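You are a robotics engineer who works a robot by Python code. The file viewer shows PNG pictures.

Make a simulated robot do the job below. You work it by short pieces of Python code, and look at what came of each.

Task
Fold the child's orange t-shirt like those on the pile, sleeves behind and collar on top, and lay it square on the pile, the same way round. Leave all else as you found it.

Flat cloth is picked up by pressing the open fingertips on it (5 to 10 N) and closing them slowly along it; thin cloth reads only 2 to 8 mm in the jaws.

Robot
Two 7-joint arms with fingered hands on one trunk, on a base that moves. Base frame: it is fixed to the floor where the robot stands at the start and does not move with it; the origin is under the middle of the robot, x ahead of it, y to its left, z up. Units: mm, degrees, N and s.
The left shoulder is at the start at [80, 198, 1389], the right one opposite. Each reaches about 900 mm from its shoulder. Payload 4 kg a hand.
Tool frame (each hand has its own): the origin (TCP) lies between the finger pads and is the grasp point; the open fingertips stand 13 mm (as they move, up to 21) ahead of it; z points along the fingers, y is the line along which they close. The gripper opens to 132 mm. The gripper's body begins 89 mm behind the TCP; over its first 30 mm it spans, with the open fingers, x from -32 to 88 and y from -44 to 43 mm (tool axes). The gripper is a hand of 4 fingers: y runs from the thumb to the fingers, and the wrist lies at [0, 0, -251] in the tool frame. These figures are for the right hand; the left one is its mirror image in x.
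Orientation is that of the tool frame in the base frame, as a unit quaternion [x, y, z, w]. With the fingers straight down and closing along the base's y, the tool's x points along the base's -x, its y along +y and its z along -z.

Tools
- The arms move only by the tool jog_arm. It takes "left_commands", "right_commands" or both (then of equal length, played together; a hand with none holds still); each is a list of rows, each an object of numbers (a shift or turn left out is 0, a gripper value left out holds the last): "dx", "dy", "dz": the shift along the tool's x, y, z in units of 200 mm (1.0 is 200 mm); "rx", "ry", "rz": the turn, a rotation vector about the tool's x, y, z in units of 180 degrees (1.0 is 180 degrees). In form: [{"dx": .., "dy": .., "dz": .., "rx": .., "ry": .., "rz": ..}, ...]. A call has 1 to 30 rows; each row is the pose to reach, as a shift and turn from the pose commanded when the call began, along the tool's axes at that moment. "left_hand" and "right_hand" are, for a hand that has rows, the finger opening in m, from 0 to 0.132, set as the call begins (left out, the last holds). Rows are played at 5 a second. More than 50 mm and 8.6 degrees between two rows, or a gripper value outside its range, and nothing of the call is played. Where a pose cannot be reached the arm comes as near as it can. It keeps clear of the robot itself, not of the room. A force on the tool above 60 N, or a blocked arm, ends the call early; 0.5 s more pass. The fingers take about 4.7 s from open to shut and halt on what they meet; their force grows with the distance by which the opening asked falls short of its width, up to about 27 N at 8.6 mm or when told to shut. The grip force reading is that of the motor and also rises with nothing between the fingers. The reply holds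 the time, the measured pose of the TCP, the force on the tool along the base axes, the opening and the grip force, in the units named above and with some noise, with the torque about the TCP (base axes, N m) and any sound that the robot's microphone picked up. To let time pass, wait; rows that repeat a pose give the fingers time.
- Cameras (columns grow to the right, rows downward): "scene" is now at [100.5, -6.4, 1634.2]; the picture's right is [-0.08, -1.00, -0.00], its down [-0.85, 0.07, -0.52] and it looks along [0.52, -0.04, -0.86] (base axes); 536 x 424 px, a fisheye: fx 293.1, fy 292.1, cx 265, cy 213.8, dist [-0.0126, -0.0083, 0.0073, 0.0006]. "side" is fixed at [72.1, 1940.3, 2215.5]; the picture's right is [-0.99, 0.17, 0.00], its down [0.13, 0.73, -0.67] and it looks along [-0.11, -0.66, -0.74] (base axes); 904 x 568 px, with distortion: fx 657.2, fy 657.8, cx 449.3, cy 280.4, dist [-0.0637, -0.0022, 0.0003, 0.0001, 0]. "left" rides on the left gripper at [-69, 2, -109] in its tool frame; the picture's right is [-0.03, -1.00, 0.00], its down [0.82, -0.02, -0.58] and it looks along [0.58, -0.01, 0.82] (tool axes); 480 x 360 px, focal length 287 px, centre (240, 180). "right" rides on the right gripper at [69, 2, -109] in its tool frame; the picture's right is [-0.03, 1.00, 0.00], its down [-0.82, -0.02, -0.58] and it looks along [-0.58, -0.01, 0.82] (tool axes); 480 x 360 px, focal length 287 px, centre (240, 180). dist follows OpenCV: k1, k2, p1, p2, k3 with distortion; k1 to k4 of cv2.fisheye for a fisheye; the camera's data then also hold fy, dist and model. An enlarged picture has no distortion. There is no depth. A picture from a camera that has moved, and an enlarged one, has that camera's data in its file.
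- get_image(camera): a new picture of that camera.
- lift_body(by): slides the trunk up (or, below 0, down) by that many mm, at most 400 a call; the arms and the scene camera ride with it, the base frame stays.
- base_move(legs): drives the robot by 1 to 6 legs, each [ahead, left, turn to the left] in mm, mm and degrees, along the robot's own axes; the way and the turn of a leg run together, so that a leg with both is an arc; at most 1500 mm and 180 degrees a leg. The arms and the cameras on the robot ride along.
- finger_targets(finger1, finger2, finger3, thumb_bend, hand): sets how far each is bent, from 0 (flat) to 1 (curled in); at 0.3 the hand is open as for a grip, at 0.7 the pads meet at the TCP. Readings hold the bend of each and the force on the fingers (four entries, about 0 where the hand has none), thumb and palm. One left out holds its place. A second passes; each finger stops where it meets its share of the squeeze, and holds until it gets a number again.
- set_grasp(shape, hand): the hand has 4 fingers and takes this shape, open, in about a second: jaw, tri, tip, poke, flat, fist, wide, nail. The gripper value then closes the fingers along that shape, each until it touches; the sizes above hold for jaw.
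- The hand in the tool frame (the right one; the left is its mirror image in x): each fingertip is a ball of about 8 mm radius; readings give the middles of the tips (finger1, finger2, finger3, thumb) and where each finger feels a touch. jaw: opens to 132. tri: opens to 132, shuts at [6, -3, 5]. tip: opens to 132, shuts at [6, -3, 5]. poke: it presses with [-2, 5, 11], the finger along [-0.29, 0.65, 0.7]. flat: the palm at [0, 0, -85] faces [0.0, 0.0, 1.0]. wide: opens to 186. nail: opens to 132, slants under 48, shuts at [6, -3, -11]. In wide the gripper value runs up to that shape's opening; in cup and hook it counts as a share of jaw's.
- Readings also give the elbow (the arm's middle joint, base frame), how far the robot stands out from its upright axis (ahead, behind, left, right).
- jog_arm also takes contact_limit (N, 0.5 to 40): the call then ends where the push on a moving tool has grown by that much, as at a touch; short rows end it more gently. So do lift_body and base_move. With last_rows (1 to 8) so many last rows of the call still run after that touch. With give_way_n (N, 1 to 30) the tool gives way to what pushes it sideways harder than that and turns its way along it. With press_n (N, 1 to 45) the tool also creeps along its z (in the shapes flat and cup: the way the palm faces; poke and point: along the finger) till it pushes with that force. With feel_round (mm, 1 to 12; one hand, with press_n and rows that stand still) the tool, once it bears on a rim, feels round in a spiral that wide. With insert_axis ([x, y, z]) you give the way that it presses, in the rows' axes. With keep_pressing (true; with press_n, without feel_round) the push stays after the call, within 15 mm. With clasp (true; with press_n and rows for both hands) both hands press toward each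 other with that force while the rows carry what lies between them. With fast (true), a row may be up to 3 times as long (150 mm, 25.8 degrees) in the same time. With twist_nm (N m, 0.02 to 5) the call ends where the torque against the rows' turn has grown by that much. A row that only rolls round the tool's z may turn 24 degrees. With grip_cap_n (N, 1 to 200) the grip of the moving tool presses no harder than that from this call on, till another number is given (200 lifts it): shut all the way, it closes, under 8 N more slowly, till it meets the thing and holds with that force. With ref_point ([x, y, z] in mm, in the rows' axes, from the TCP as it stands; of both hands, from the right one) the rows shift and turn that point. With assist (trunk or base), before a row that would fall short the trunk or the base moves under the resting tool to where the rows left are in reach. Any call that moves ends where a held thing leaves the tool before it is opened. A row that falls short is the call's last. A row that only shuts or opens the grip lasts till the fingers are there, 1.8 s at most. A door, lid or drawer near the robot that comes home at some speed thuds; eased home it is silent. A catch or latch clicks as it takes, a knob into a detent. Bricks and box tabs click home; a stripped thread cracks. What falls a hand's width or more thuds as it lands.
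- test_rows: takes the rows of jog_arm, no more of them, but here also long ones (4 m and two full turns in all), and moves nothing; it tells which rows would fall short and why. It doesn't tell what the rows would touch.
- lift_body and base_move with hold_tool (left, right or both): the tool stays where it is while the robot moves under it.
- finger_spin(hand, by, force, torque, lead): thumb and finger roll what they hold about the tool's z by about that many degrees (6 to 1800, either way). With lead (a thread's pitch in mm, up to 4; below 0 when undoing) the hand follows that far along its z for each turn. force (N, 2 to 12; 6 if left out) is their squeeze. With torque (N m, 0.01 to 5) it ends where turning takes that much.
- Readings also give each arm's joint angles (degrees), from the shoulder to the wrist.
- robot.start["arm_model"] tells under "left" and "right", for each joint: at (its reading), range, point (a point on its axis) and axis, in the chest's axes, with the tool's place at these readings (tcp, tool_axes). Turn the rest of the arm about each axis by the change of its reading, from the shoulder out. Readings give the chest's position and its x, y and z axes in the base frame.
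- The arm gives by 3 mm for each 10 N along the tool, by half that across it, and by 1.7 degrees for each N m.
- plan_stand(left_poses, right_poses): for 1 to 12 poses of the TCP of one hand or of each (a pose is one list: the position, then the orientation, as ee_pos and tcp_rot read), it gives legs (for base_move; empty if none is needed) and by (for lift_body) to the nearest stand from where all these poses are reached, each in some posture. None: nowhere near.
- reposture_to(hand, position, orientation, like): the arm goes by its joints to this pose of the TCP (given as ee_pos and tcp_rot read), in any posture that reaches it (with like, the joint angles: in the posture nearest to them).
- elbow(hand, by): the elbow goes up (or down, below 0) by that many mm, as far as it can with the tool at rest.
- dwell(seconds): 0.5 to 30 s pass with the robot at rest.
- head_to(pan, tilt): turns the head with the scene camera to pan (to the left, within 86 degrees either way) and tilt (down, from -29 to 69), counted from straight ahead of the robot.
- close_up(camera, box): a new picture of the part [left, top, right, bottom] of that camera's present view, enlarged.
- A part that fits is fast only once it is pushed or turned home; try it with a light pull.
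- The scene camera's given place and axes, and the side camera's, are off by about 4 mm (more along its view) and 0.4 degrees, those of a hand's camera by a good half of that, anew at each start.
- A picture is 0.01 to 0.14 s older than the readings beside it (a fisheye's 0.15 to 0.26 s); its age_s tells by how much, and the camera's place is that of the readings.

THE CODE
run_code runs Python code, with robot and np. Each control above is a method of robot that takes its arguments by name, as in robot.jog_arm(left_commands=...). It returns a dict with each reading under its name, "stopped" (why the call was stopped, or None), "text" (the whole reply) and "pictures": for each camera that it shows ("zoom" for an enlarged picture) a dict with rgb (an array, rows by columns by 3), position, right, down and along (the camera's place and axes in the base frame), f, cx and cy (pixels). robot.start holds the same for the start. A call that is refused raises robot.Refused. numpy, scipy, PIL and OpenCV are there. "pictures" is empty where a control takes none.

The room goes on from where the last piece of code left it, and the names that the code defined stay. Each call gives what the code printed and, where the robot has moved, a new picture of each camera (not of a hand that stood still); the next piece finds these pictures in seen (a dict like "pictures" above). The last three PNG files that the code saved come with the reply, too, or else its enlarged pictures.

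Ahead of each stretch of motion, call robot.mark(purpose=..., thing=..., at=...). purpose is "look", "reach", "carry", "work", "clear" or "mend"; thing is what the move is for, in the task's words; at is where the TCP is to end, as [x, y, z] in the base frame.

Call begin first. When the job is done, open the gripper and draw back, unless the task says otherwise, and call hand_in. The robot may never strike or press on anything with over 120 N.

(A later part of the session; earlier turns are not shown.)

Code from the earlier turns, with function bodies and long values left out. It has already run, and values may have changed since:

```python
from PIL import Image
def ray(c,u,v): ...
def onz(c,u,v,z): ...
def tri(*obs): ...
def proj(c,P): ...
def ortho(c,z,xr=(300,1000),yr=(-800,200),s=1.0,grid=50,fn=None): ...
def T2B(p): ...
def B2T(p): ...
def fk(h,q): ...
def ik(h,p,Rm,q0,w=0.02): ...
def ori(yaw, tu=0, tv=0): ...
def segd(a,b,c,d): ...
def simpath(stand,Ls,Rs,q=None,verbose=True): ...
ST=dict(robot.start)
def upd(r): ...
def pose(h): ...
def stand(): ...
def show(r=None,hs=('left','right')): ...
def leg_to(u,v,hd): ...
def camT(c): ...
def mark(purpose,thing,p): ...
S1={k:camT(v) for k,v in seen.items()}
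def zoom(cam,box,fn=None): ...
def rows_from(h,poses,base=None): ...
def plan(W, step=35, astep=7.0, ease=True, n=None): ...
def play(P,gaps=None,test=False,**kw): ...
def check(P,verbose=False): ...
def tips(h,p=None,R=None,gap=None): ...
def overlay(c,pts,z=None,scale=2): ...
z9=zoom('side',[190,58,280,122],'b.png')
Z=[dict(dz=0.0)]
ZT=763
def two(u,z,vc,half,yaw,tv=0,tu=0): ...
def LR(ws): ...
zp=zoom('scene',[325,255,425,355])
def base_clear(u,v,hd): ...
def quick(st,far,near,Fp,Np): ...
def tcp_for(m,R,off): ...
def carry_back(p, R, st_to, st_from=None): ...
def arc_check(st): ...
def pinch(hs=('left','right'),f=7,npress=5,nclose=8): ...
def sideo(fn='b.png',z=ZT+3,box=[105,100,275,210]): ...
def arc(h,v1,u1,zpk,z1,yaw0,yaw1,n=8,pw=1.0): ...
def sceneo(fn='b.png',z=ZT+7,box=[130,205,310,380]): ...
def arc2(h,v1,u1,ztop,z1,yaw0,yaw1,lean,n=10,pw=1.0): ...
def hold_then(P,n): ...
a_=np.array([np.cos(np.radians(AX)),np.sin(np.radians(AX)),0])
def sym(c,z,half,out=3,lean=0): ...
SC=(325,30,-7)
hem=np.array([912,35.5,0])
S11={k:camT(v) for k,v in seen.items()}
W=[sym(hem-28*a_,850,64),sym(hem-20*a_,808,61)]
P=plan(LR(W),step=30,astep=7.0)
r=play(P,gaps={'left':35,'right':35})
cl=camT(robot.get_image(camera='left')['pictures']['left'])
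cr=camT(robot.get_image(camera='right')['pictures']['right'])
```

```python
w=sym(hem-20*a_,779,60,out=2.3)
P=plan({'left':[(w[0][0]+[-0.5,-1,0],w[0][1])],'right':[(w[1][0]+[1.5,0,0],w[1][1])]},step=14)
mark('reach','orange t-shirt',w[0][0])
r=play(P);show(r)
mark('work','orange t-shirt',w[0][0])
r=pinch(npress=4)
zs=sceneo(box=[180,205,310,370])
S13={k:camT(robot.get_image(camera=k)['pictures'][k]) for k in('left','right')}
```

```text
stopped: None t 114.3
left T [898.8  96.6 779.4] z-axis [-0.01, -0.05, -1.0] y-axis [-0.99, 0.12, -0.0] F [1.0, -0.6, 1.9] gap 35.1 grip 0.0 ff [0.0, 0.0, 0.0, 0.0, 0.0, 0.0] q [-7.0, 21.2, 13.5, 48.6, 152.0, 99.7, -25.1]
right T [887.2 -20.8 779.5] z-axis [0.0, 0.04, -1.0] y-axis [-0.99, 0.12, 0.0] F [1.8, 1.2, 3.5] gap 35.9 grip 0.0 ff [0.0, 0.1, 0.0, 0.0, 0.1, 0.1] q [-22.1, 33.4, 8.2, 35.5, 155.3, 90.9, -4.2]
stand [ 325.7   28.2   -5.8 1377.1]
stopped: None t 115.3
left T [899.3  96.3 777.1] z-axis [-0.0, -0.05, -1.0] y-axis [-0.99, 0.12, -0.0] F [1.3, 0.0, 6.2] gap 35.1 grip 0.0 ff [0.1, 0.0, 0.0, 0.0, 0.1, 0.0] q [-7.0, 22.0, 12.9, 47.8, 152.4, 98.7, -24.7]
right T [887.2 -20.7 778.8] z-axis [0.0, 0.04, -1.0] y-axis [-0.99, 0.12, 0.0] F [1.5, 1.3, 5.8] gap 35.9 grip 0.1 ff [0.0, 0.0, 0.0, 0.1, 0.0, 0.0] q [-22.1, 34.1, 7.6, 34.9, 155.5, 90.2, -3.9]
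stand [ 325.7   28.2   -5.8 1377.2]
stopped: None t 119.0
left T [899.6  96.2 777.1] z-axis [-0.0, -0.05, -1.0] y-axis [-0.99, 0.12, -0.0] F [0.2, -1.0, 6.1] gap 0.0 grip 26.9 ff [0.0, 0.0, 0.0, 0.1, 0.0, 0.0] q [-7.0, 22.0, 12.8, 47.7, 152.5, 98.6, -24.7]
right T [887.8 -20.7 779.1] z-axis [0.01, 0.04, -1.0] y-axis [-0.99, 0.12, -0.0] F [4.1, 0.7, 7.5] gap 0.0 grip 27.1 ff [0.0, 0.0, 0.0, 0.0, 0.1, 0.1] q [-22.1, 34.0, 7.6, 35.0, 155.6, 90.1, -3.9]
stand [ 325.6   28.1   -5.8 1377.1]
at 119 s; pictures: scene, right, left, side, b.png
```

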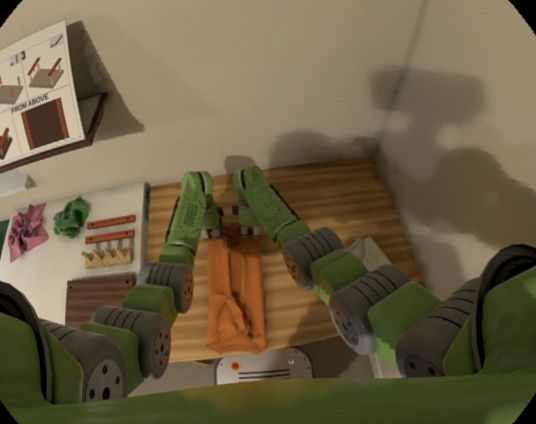

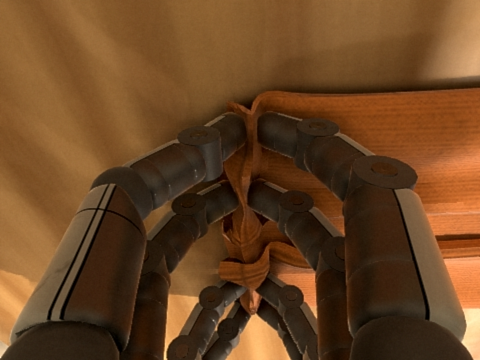

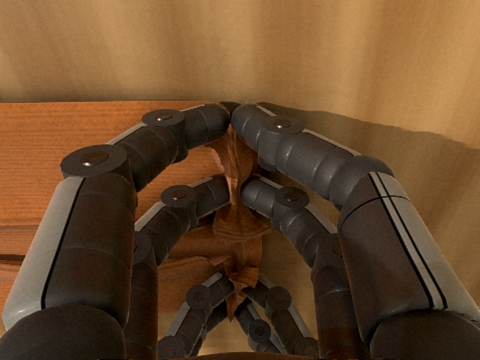

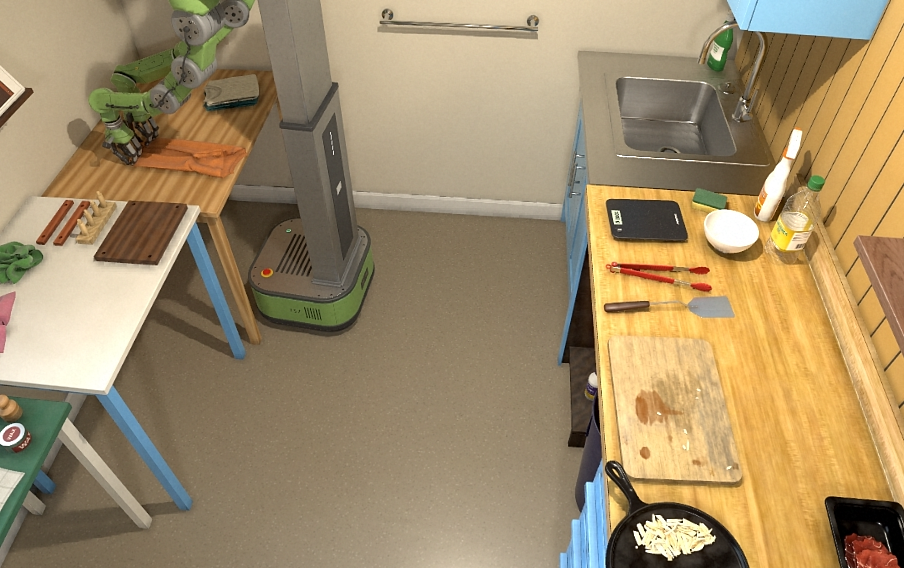

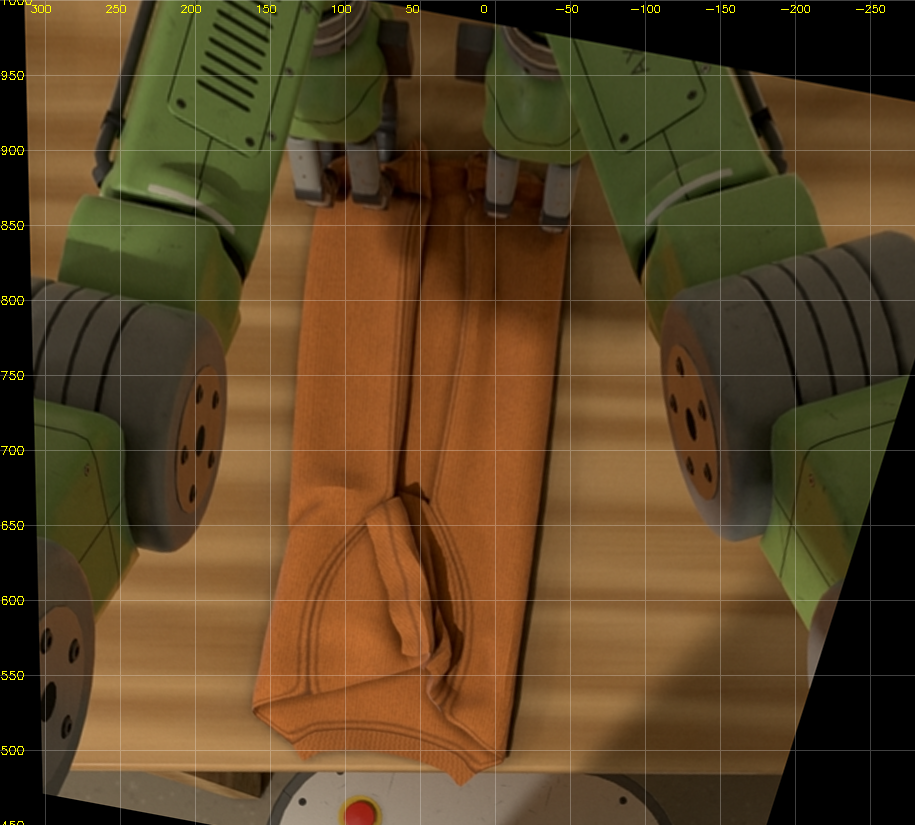

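```python
c0=(pose('left')[0]+pose('right')[0])/2;c1=np.array([547,76,799.]);half=59.5
W=[]
for k in range(1,13):
    t=k/12;th=np.pi*t;c=(1-np.cos(th))/2
    p=c0+(c1-c0)*c;z=c0[2]+2+(c1[2]-c0[2]-2)*t+(924-789)*max(np.sin(th),0)**1.35
    W.append(sym(p,z,half,out=2.5,lean=16*c))
P=plan(LR(W),step=20,astep=5)
check(P);t=play(P,test=True);print(t)
if t.startswith('every'):
    mark('work','orange t-shirt',W[-1][0][0])
    r=play(P);show(r)
    zs=sceneo(box=[180,205,310,370])
    zs=zoom('side',[150,115,275,205],'a.png')
```

```text
rows 26 ik err 0.0 clr 34 [-39. -52.  14. 120. 149.  80.  17.] [-72. -36.  25. 103. 134. 101.  42.]
every row is in reach
left fingertips at the last pose, as now bent (base frame): [[566.0, 11.0, 790.0], [554.0, -23.0, 792.0], [570.0, -29.0, 795.0], [580.0, 7.0, 793.0]]
right fingertips at the last pose, as now bent (base frame): [[506.0, -133.0, 787.0], [524.0, -101.0, 789.0], [538.0, -107.0, 793.0], [521.0, -139.0, 791.0]]
stopped: None t 125.3
left T [553.5 136.  798.6] z-axis [0.26, -0.07, -0.96] y-axis [-0.96, 0.12, -0.27] F [-0.3, -2.4, 1.1] gap 0.0 grip 27.0 ff [0.1, 0.0, 0.0, 0.0, 0.0, 0.0] q [-38.7, -51.7, 13.0, 120.5, 148.8, 80.6, 16.5]
right T [538.5  16.  796.3] z-axis [0.28, 0.01, -0.96] y-axis [-0.95, 0.12, -0.28] F [3.1, 0.9, 2.1] gap 0.0 grip 27.1 ff [0.0, 0.0, 0.1, 0.0, 0.0, 0.0] q [-72.1, -35.3, 23.0, 103.3, 134.0, 101.1, 42.7]
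stand [ 325.7   28.2   -5.8 1377.1]
at 126 s; pictures: scene, right, left, side, b.png, a.png
```

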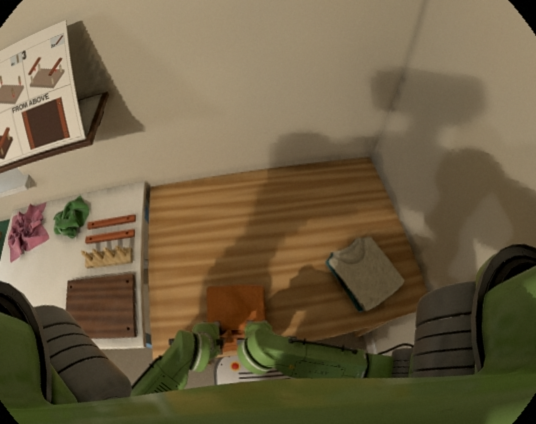

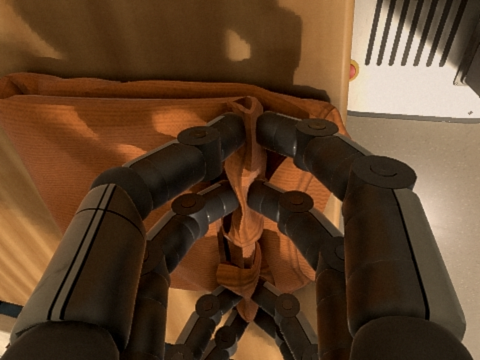

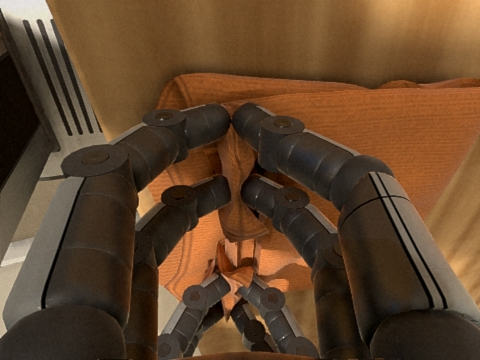

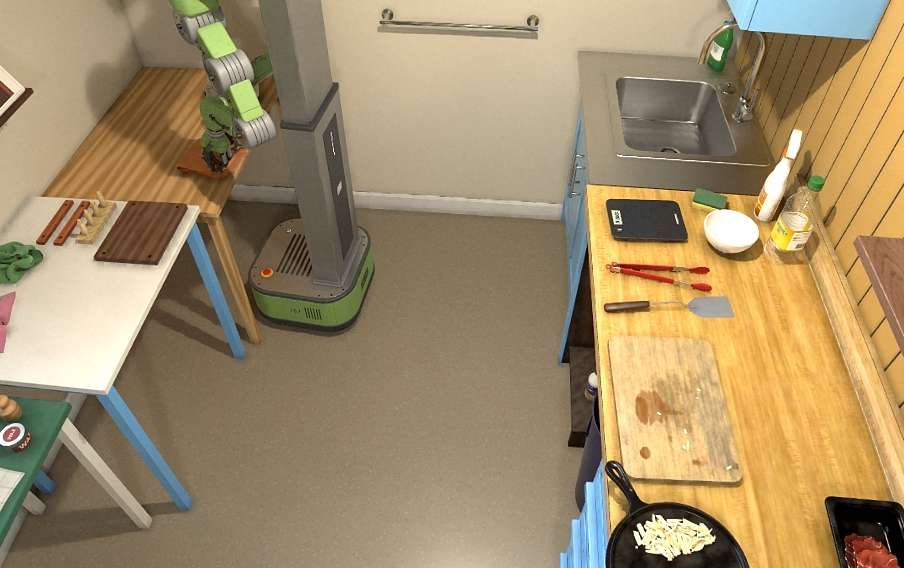

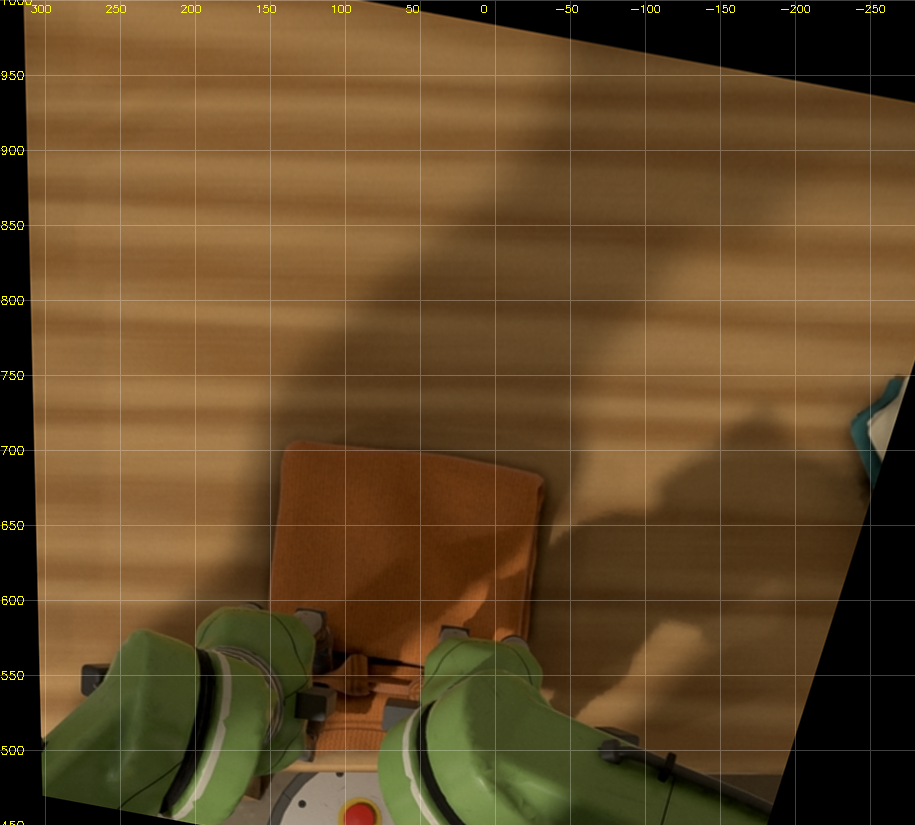

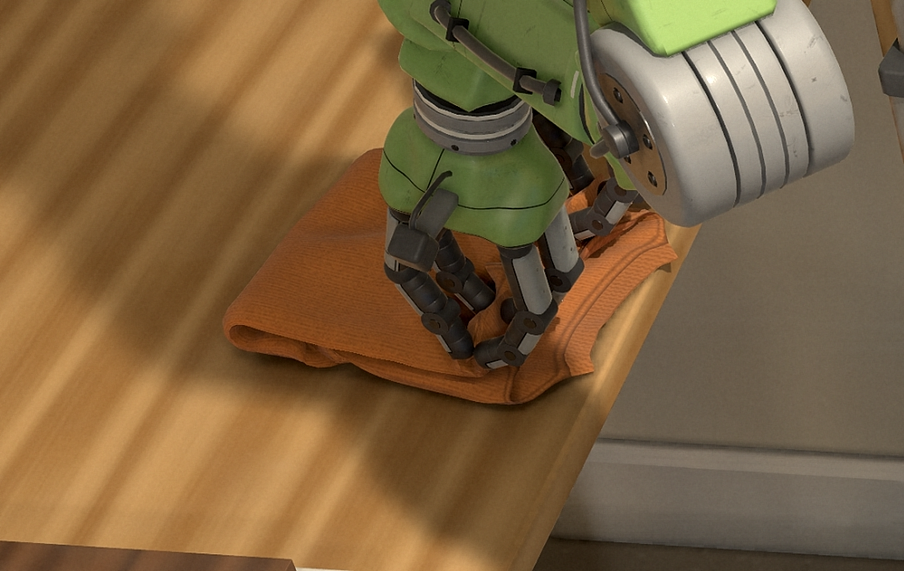

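```python
c0=(pose('left')[0]+pose('right')[0])/2
W=[sym(c0-16*a_,796,60,out=2.5,lean=7),sym(c0-38*a_,795,60,out=2.5,lean=-1),sym(c0-60*a_,797,60,out=2.5,lean=-6),sym(c0-66*a_,830,62,out=2.5,lean=-6)]
P=hold_then(plan(LR(W),step=10,astep=5),3)
check(P);t=play(P,test=True);print(t)
if t.startswith('every'):
    mark('clear','orange t-shirt',W[-1][0][0])
    r=play(P,gaps={'left':32,'right':32});show(r)
    zs=sceneo(box=[180,205,310,370])
    zs=zoom('side',[150,115,275,205],'a.png')
```

```text
rows 15 ik err 0.0 clr 36 [-29. -54.  22. 121. 147. 115. -10.] [-64. -38.  30. 106. 145. 121.  25.]
every row is in reach
left fingertips at the last pose, as now bent (base frame): [[503.0, 38.0, 826.0], [492.0, 4.0, 827.0], [507.0, -2.0, 824.0], [517.0, 33.0, 823.0]]
right fingertips at the last pose, as now bent (base frame): [[443.0, -110.0, 826.0], [460.0, -78.0, 826.0], [476.0, -84.0, 824.0], [459.0, -116.0, 823.0]]
stopped: None t 132.5
left T [488.3 145.  830.2] z-axis [-0.11, -0.04, -0.99] y-axis [-0.99, 0.13, 0.1] F [0.6, 0.2, 0.3] gap 32.8 grip 0.0 ff [0.1, 0.1, 0.1, 0.0, 0.1, 0.0] q [-28.5, -54.0, 21.8, 122.5, 146.6, 115.8, -11.1]
right T [473.   22.  830.9] z-axis [-0.1, 0.06, -0.99] y-axis [-0.99, 0.12, 0.1] F [1.8, 1.3, 2.2] gap 31.2 grip 0.0 ff [0.0, 0.0, 0.0, 0.1, 0.0, 0.1] q [-64.3, -38.2, 30.4, 106.4, 144.5, 122.1, 24.4]
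stand [ 325.7   28.2   -5.8 1374.2]
at 132 s; pictures: scene, right, left, side, b.png, a.png
```

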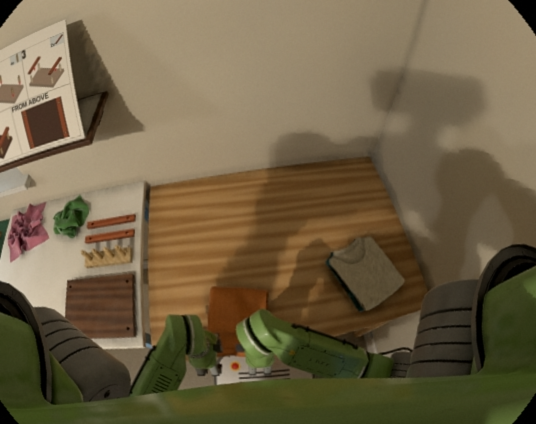

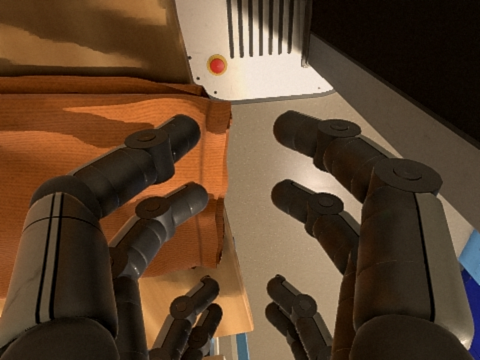

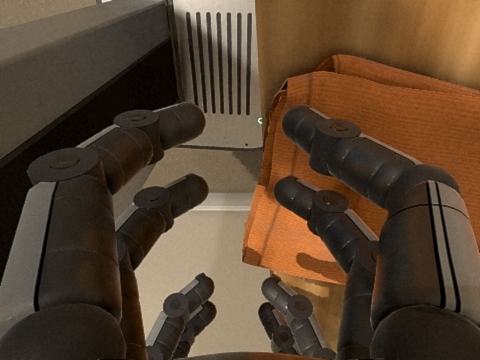

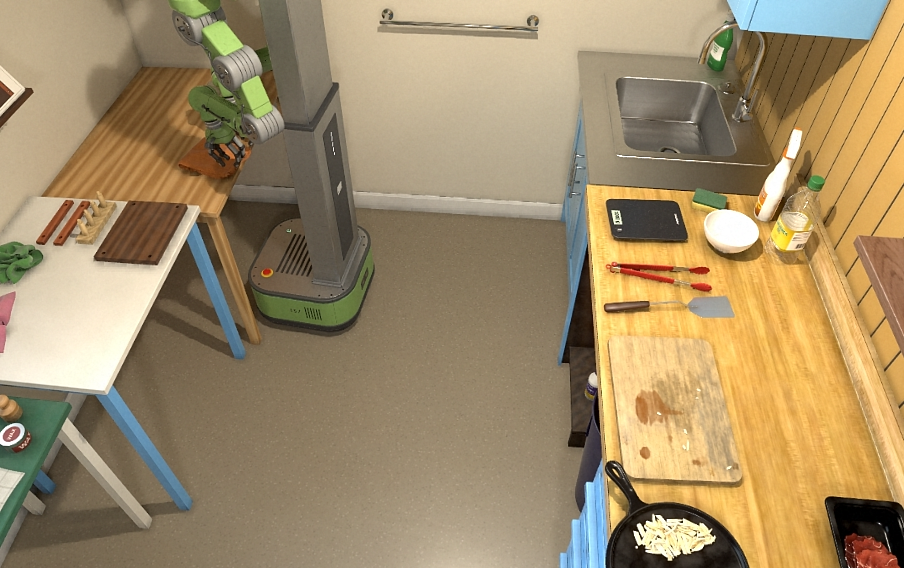

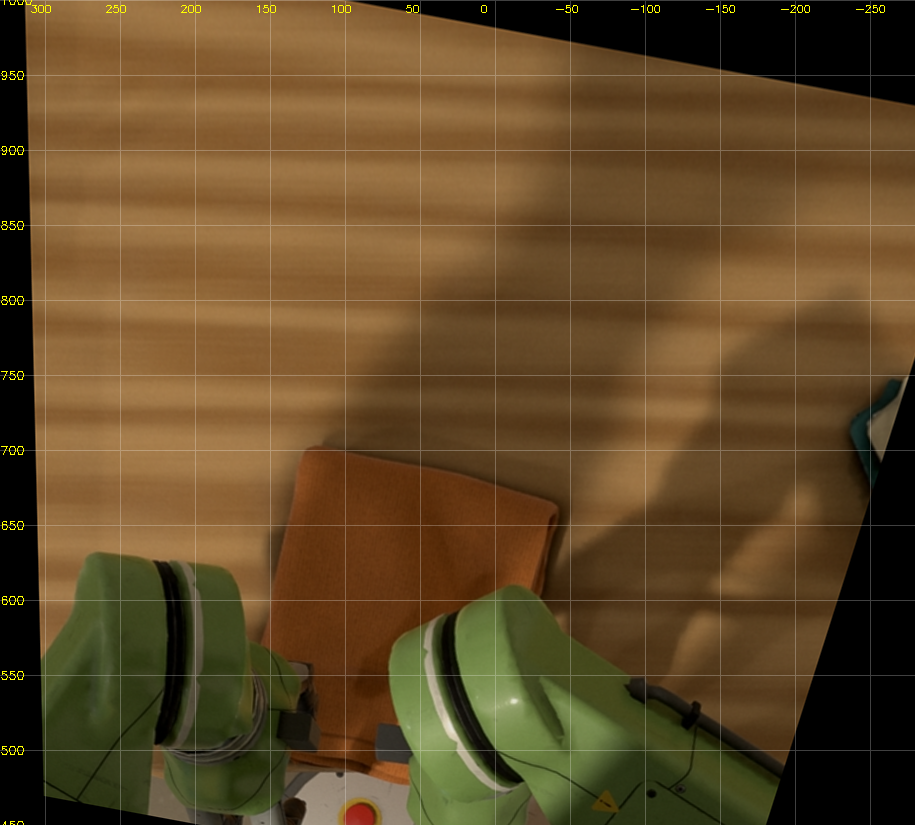

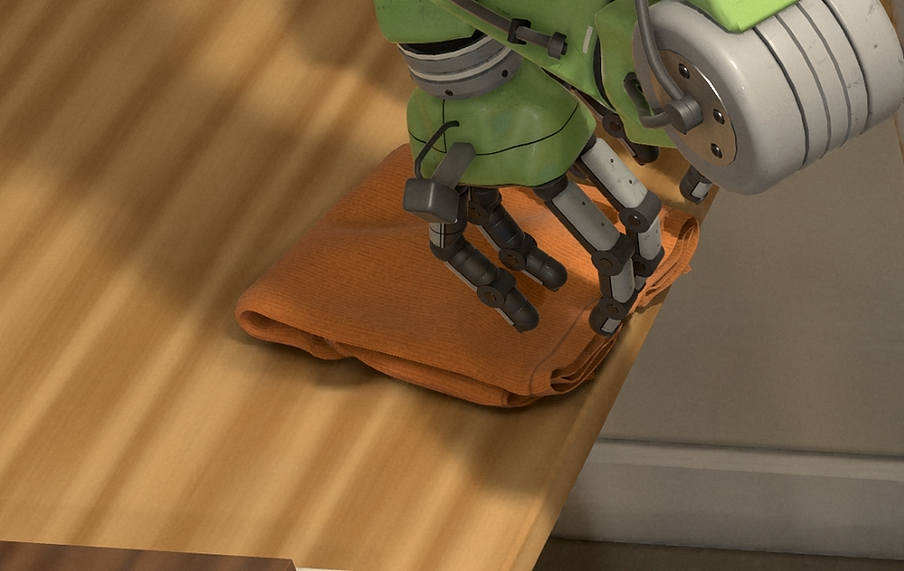

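```python
P=plan({'left':[((515,175,870),ori(-7)),((550,230,900),ori(-4)),((560,245,905),ori(0))],
        'right':[((530,28,858),ori(-9)),((640,45,850),ori(-13)),((667,50,822),ori(-13))]},step=24)
check(P);t=play(P,test=True);print(t)
if t.startswith('every'):
    mark('reach','orange t-shirt',[667,50,822])
    r=play(P);show(r)
    cr=camT(robot.get_image(camera='right')['pictures']['right'])
    Image.fromarray(overlay(cr,tips('right'),776,2)).save('c.png')
    zs=sceneo(box=[180,205,310,370],z=ZT+15)
    zs=zoom('side',[160,125,265,200],'a.png')
```

```text
rows 11 ik err 0.0 clr 42 [ 17. -60.  40. 123. 133. 131. -59.] [-44. -12.  31.  79. 138. 122.   9.]
left hand would fall short: row 8, 9, 10, 11 (row 8: the arm would meet the robot's body; short by 11.0 mm and 1.0 degrees; no clear posture reaches the last pose from here; it does with the base 71.0 mm ahead and 71.0 to the left; it does with the tool turned by [13.0, 8.0, 0.0] degrees about the base axes; with assist the robot looks for a place from which the rows are in reach)
left fingertips at the last pose, as now bent (base frame): [[585.0, 119.0, 900.0], [576.0, 84.0, 900.0], [622.0, 72.0, 900.0], [631.0, 107.0, 900.0]]
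right fingertips at the last pose, as now bent (base frame): [[628.0, -125.0, 814.0], [645.0, -93.0, 815.0], [688.0, -115.0, 815.0], [671.0, -147.0, 815.0]]
at 132 s; pictures: scene, side
```

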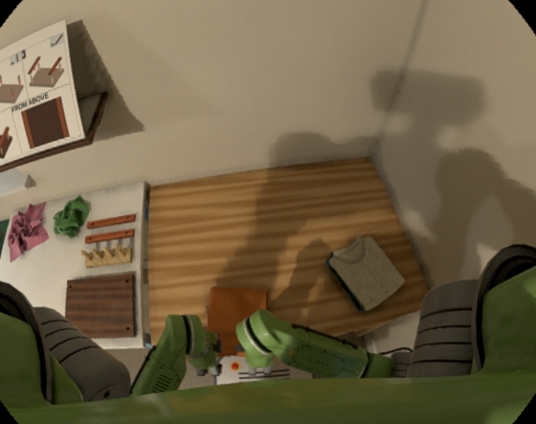

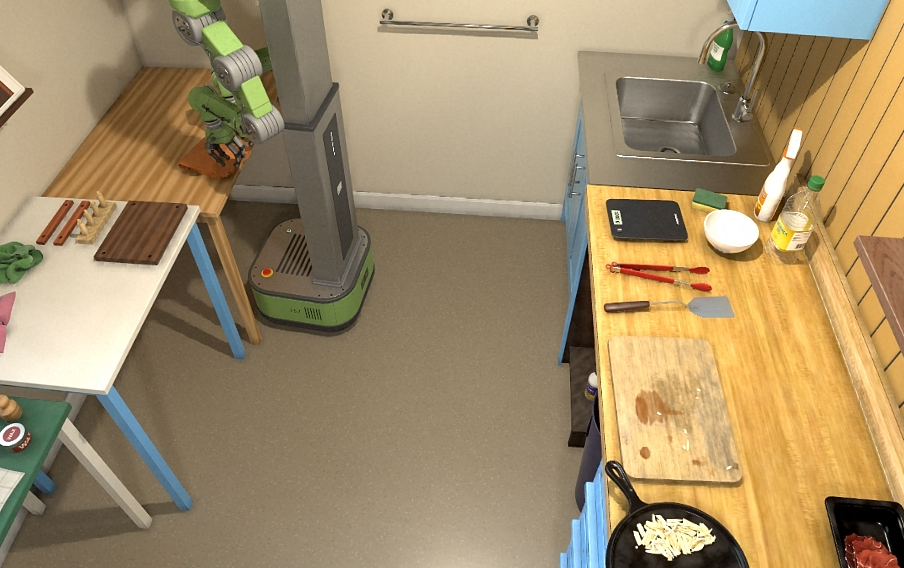

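```python
P=plan({'left':[((545,180,860),ori(-7)),((650,240,885),ori(-4)),((690,255,890),ori(0))],
        'right':[((530,28,858),ori(-9)),((640,45,850),ori(-13)),((667,50,822),ori(-13))]},step=24)
check(P);t=play(P,test=True);print(t)
if t.startswith('every'):
    mark('reach','orange t-shirt',[667,50,822])
    r=play(P);show(r)
    cr=camT(robot.get_image(camera='right')['pictures']['right'])
    Image.fromarray(overlay(cr,tips('right'),776,2)).save('c.png')
    zs=sceneo(box=[180,205,310,370],z=ZT+15)
    zs=zoom('side',[160,125,265,200],'a.png')
```

```text
rows 12 ik err 0.0 clr 43 [ 14. -35.  46.  98. 127. 139. -61.] [-44. -12.  31.  79. 138. 122.   9.]
every row is in reach
left fingertips at the last pose, as now bent (base frame): [[713.0, 96.0, 885.0], [704.0, 61.0, 885.0], [750.0, 49.0, 885.0], [760.0, 85.0, 885.0]]
right fingertips at the last pose, as now bent (base frame): [[628.0, -125.0, 814.0], [645.0, -93.0, 815.0], [688.0, -115.0, 815.0], [671.0, -147.0, 815.0]]
stopped: stopped in row 9 (left hand): the arm was blocked (arm near the robot's body); the commanded pose is now the measured one t 135.0
left T [601.8 215.7 876. ] z-axis [-0.0, -0.0, -1.0] y-axis [-1.0, 0.09, 0.0] F [1.0, -0.9, 1.1] gap 32.8 grip 0.0 ff [0.0, 0.0, 0.0, 0.0, 0.0, 0.0] q [6.0, -47.4, 34.5, 116.8, 132.4, 131.2, -53.0]
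right T [593.7  37.9 853.7] z-axis [-0.01, -0.01, -1.0] y-axis [-0.98, 0.19, 0.01] F [4.7, 2.2, 2.8] gap 31.2 grip 0.1 ff [0.1, 0.0, 0.0, 0.1, 0.1, 0.0] q [-51.4, -25.4, 37.6, 91.8, 131.8, 132.0, 8.3]
stand [ 325.7   28.2   -5.8 1374.3]
at 135 s; pictures: scene, right, left, side, c.png, b.png, a.png
```

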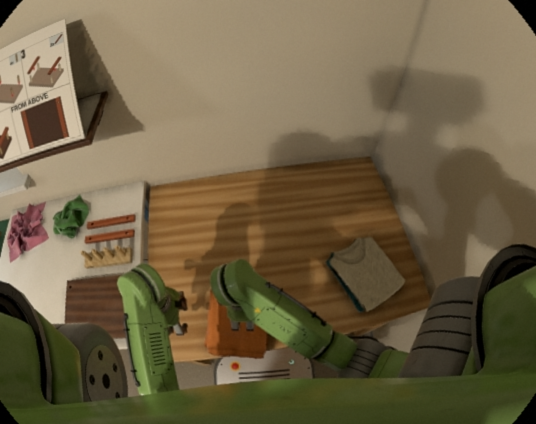

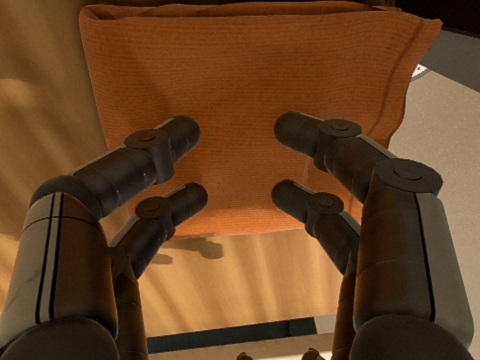

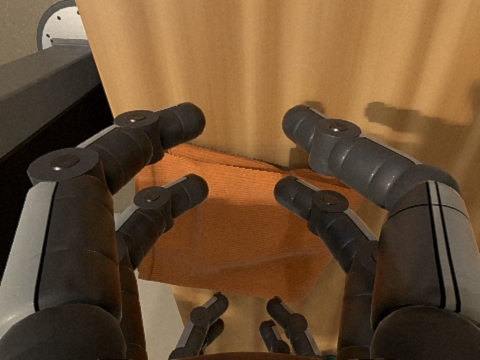

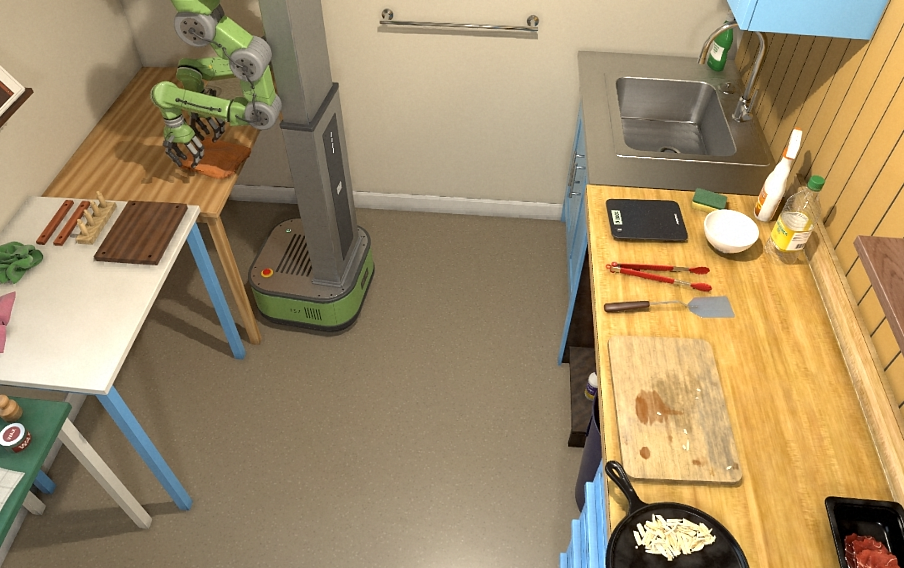

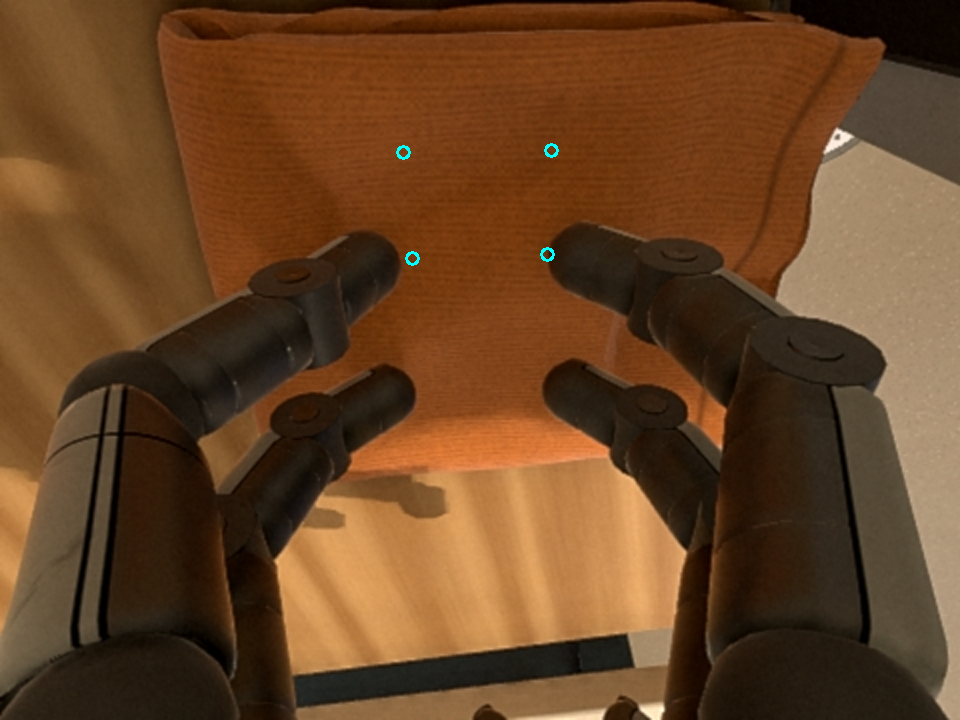

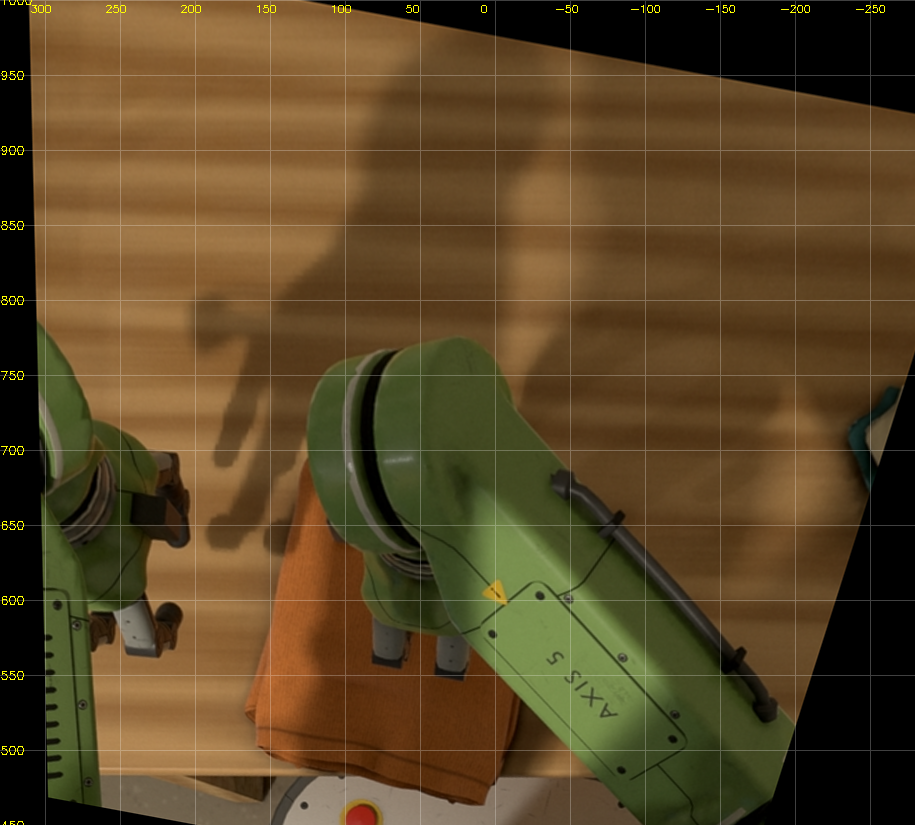

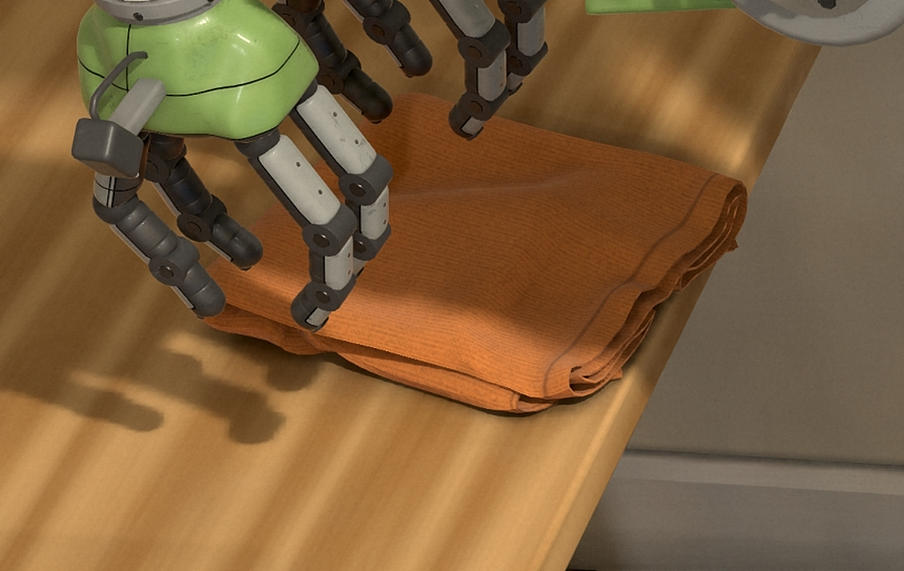

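```python
print(r['text'])
S14={k:camT(v) for k,v in seen.items()}
for n,p in dict(foldR=(80,12),f2=(92,80),f3=(105,145),hemR=(442,22),left=(240,236)).items(): print(n,onz(S14['right'],*p,ZT+12))
for n,p in dict(foldR=(305,300),foldL=(365,196),hemR=(139,278)).items(): print(n,onz(S14['left'],*p,ZT+14))
print('hemR',tri((S14['right'],442,22),(S14['left'],139,278)))
zp2=zoom('scene',[315,222,415,322])
print('pile collarR',tri((zp,212,67),(z9,176,269),(S1['right'],131,72)))
print('pile nearL',tri((zp,236,424),(z9,655,350)),'nearR',tri((zp,442,312),(z9,628,155)),'farL',tri((zp,77,163),(z9,226,408)),'farR',tri((zp,278,73),(z9,226,206)))
ortho(zp2,788,xr=(490,830),yr=(-560,-200),s=2.4,grid=20,fn='a.png');
```

```text
time: 135.0
left_ee_pos: [636.8, 55.9, 876.0]
left_tcp_rot: [-0.575, 0.818, 0.0, -0.002]
left_wrist_force: [1.0, -0.9, 1.1]
left_ft_torque: [0.19, 0.12, -0.09]
left_finger_gap: 32.8
left_grip_force: 0.0
left_shape: jaw
left_bend: [0.6, 0.6, 0.6, 0.6]
left_finger forces: [0.0, 0.0, 0.0, 0.0, 0.0, 0.0]
left_fingertips: [[-17.9, 24.4, 5.1], [18.5, 24.0, 4.9], [18.2, -23.8, 5.0], [-19.2, -23.6, 4.8]]
left_joint angles: [6.0, -47.4, 34.5, 116.8, 132.4, 131.2, -53.0]
left_elbow: [343.0, 133.0, 1089.0]
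right_ee_pos: [583.9, -114.0, 853.7]
right_tcp_rot: [-0.532, 0.847, 0.001, -0.005]
right_wrist_force: [4.7, 2.2, 2.8]
right_ft_torque: [-0.57, 0.68, -0.12]
right_finger_gap: 31.2
right_grip_force: 0.1
right_shape: jaw
right_bend: [0.6, 0.6, 0.6, 0.61]
right_finger forces: [0.1, 0.0, 0.0, 0.1, 0.1, 0.0]
right_fingertips: [[17.3, 23.7, 5.4], [-18.1, 24.0, 5.4], [-18.2, -23.8, 4.3], [18.1, -23.2, 5.3]]
right_joint angles: [-51.4, -25.4, 37.6, 91.8, 131.8, 132.0, 8.3]
right_elbow: [325.0, -270.0, 1066.0]
left joints allow a turn about the tool's z of: [120.0, -230.0]
right joints allow a turn about the tool's z of: [170.0, -190.0]
trunk travel left (down, up): [-784.0, 56.0]
robot x, y, heading: [322.2, -55.4, -20.5]
stands out: [330.0, 280.0, 310.0, 340.0]
chest position: [320.0, -55.5, 1374.3]
chest axes: [[0.9365, -0.3507, 0.0009], [0.3507, 0.9365, 0.0001], [-0.0009, 0.0002, 1.0]]
head pan, tilt: [-4.7, 58.7]
stops so far: 2
stopped in row 9 (left hand): the arm was blocked (arm near the robot's body); the commanded pose is now the measured one
foldR [669.8 -32.9 775. ]
f2 [682.3   3.  775. ]
f3 [696.6  47.7 775. ]
hemR [467.9  17.5 775. ]
left [620.6 162.2 775. ]
foldR [665.1 -55.2 777. ]
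foldL [709.5 110.4 777. ]
hemR [467.4   2.4 777. ]
hemR (array([473.9,  14.9, 786. ]), [0.5, 0.5])
pile collarR (array([ 782.3, -365.6,  783.2]), [5.1, 0.6, 4.6])
pile nearL (array([ 534.9, -311.3,  787.9]), [0.9, 0.9]) nearR (array([ 591.7, -469.1,  793.2]), [1.9, 1.9]) farL (array([ 712.5, -243.8,  790.3]), [2.2, 2.2]) farR (array([ 769.2, -411.4,  790.5]), [3.1, 3.1])
at 135 s; pictures: a.png
```

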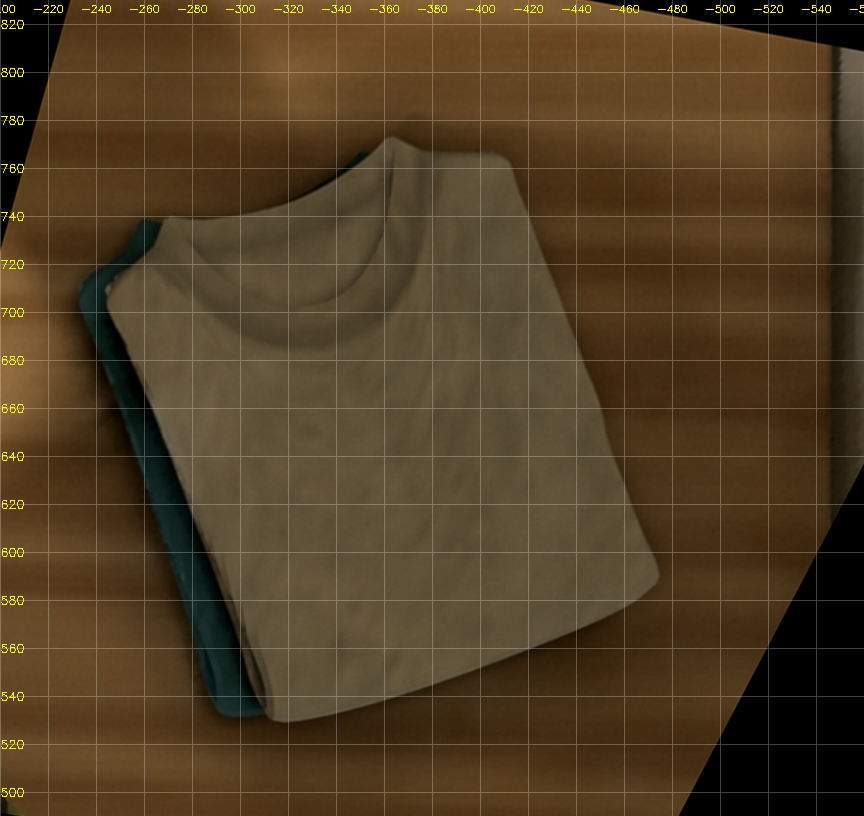

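```python
P=plan({'right':[((655,48,838),ori(-13)),((673,51,808),ori(-14)),((674,51,779),ori(-14))]},step=18)
check(P);t=play(P,test=True);print(t)
if t.startswith('every'):
    mark('reach','orange t-shirt',[674,51,777])
    r=play(P);show(r,('right',))
    if r['stopped'] is None:
        r=upd(robot.jog_arm(right_commands=Z*4,press_n=8));show(r,('right',))
    zs=zoom('side',[160,125,265,200],'a.png')
```

```text
rows 10 ik err 0.0 clr 74 [  6. -47.  34. 117. 132. 131. -53.] [-44.  -7.  24.  74. 144. 112.  16.]
every row is in reach
right fingertips at the last pose, as now bent (base frame): [[635.0, -126.0, 773.0], [653.0, -94.0, 774.0], [695.0, -117.0, 774.0], [677.0, -149.0, 774.0]]
stopped: None t 137.5
right T [674.7  51.9 782.1] z-axis [-0.0, 0.0, -1.0] y-axis [-0.97, 0.24, 0.0] F [0.1, -1.6, 11.9] gap 32.0 grip 0.0 ff [0.0, 0.0, 0.1, 0.0, 0.0, 0.1] q [-43.9, -7.0, 24.4, 74.8, 143.4, 112.5, 15.4]
stand [ 325.6   28.1   -5.8 1374.5]
stopped: None t 138.5
right T [675.   52.  783.3] z-axis [-0.0, 0.0, -1.0] y-axis [-0.97, 0.24, 0.0] F [0.5, -1.8, 9.2] gap 31.6 grip 0.1 ff [0.0, 0.0, 0.0, 0.0, 0.0, 0.0] q [-43.9, -7.2, 24.6, 75.0, 143.3, 112.8, 15.2]
stand [ 325.7   28.2   -5.8 1374.4]
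at 139 s; pictures: scene, right, side, a.png
```

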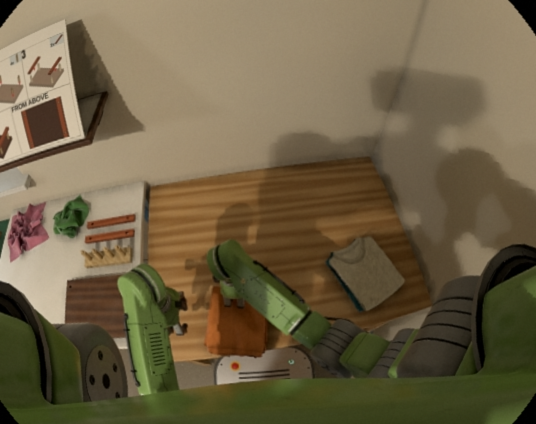

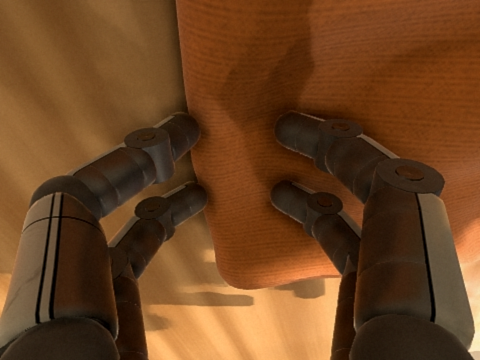

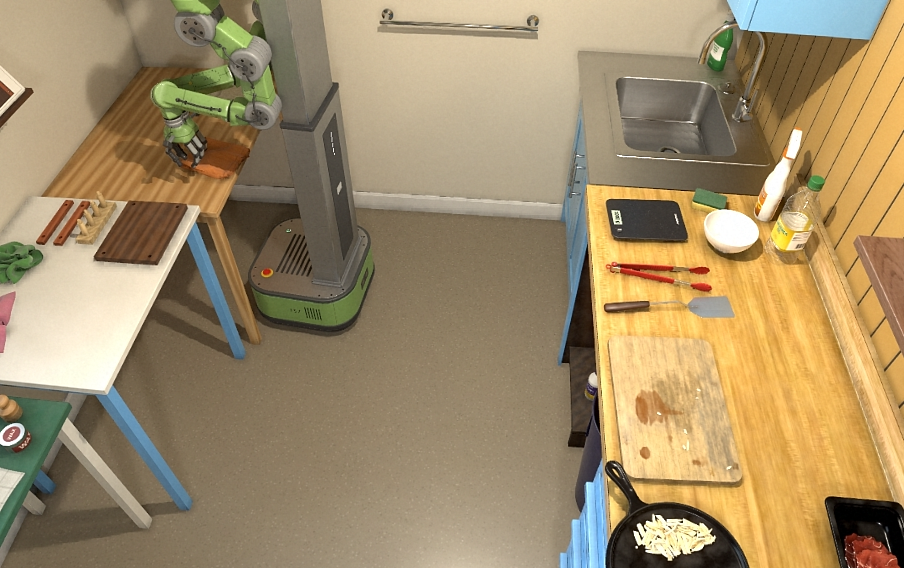

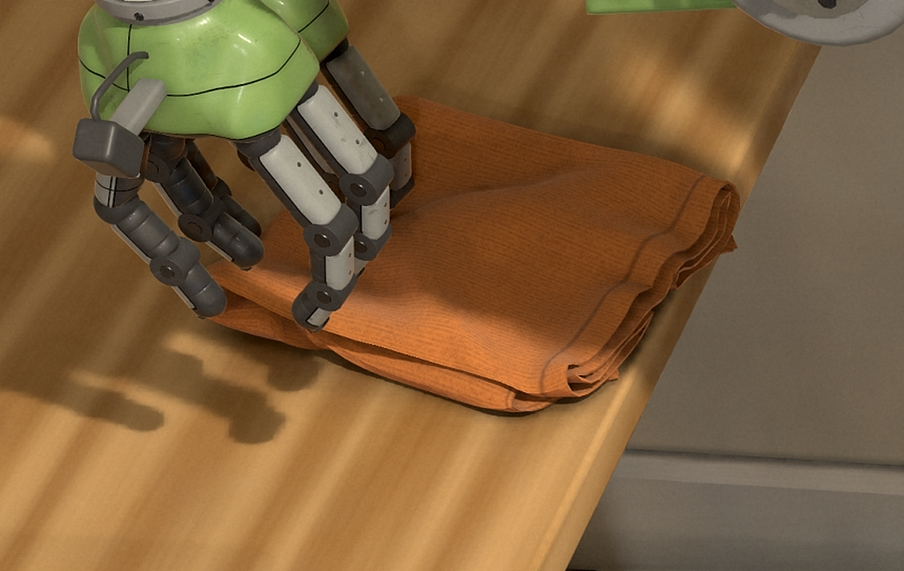

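```python
mark('work','orange t-shirt',[675,52,783])
r=upd(robot.jog_arm(right_commands=Z*8,press_n=8,right_hand=0.0));show(r,('right',))
print(ST['right_fingertips'])
zs=zoom('side',[160,125,265,200],'a.png')
```

```text
stopped: None t 142.5
right T [675.5  52.  782.7] z-axis [0.0, 0.0, -1.0] y-axis [-0.97, 0.25, -0.0] F [0.5, 0.8, 7.4] gap 0.0 grip 26.8 ff [0.0, 0.1, 0.0, 0.0, 0.0, 0.0] q [-43.9, -7.2, 24.5, 75.0, 143.3, 112.5, 15.4]
stand [ 325.7   28.2   -5.8 1374.3]
[[18.3, 11.2, 6.2], [-18.0, 9.8, 6.2], [-18.2, -6.7, 5.3], [18.8, -6.1, 5.4]]
at 143 s; pictures: scene, right, side, a.png
```

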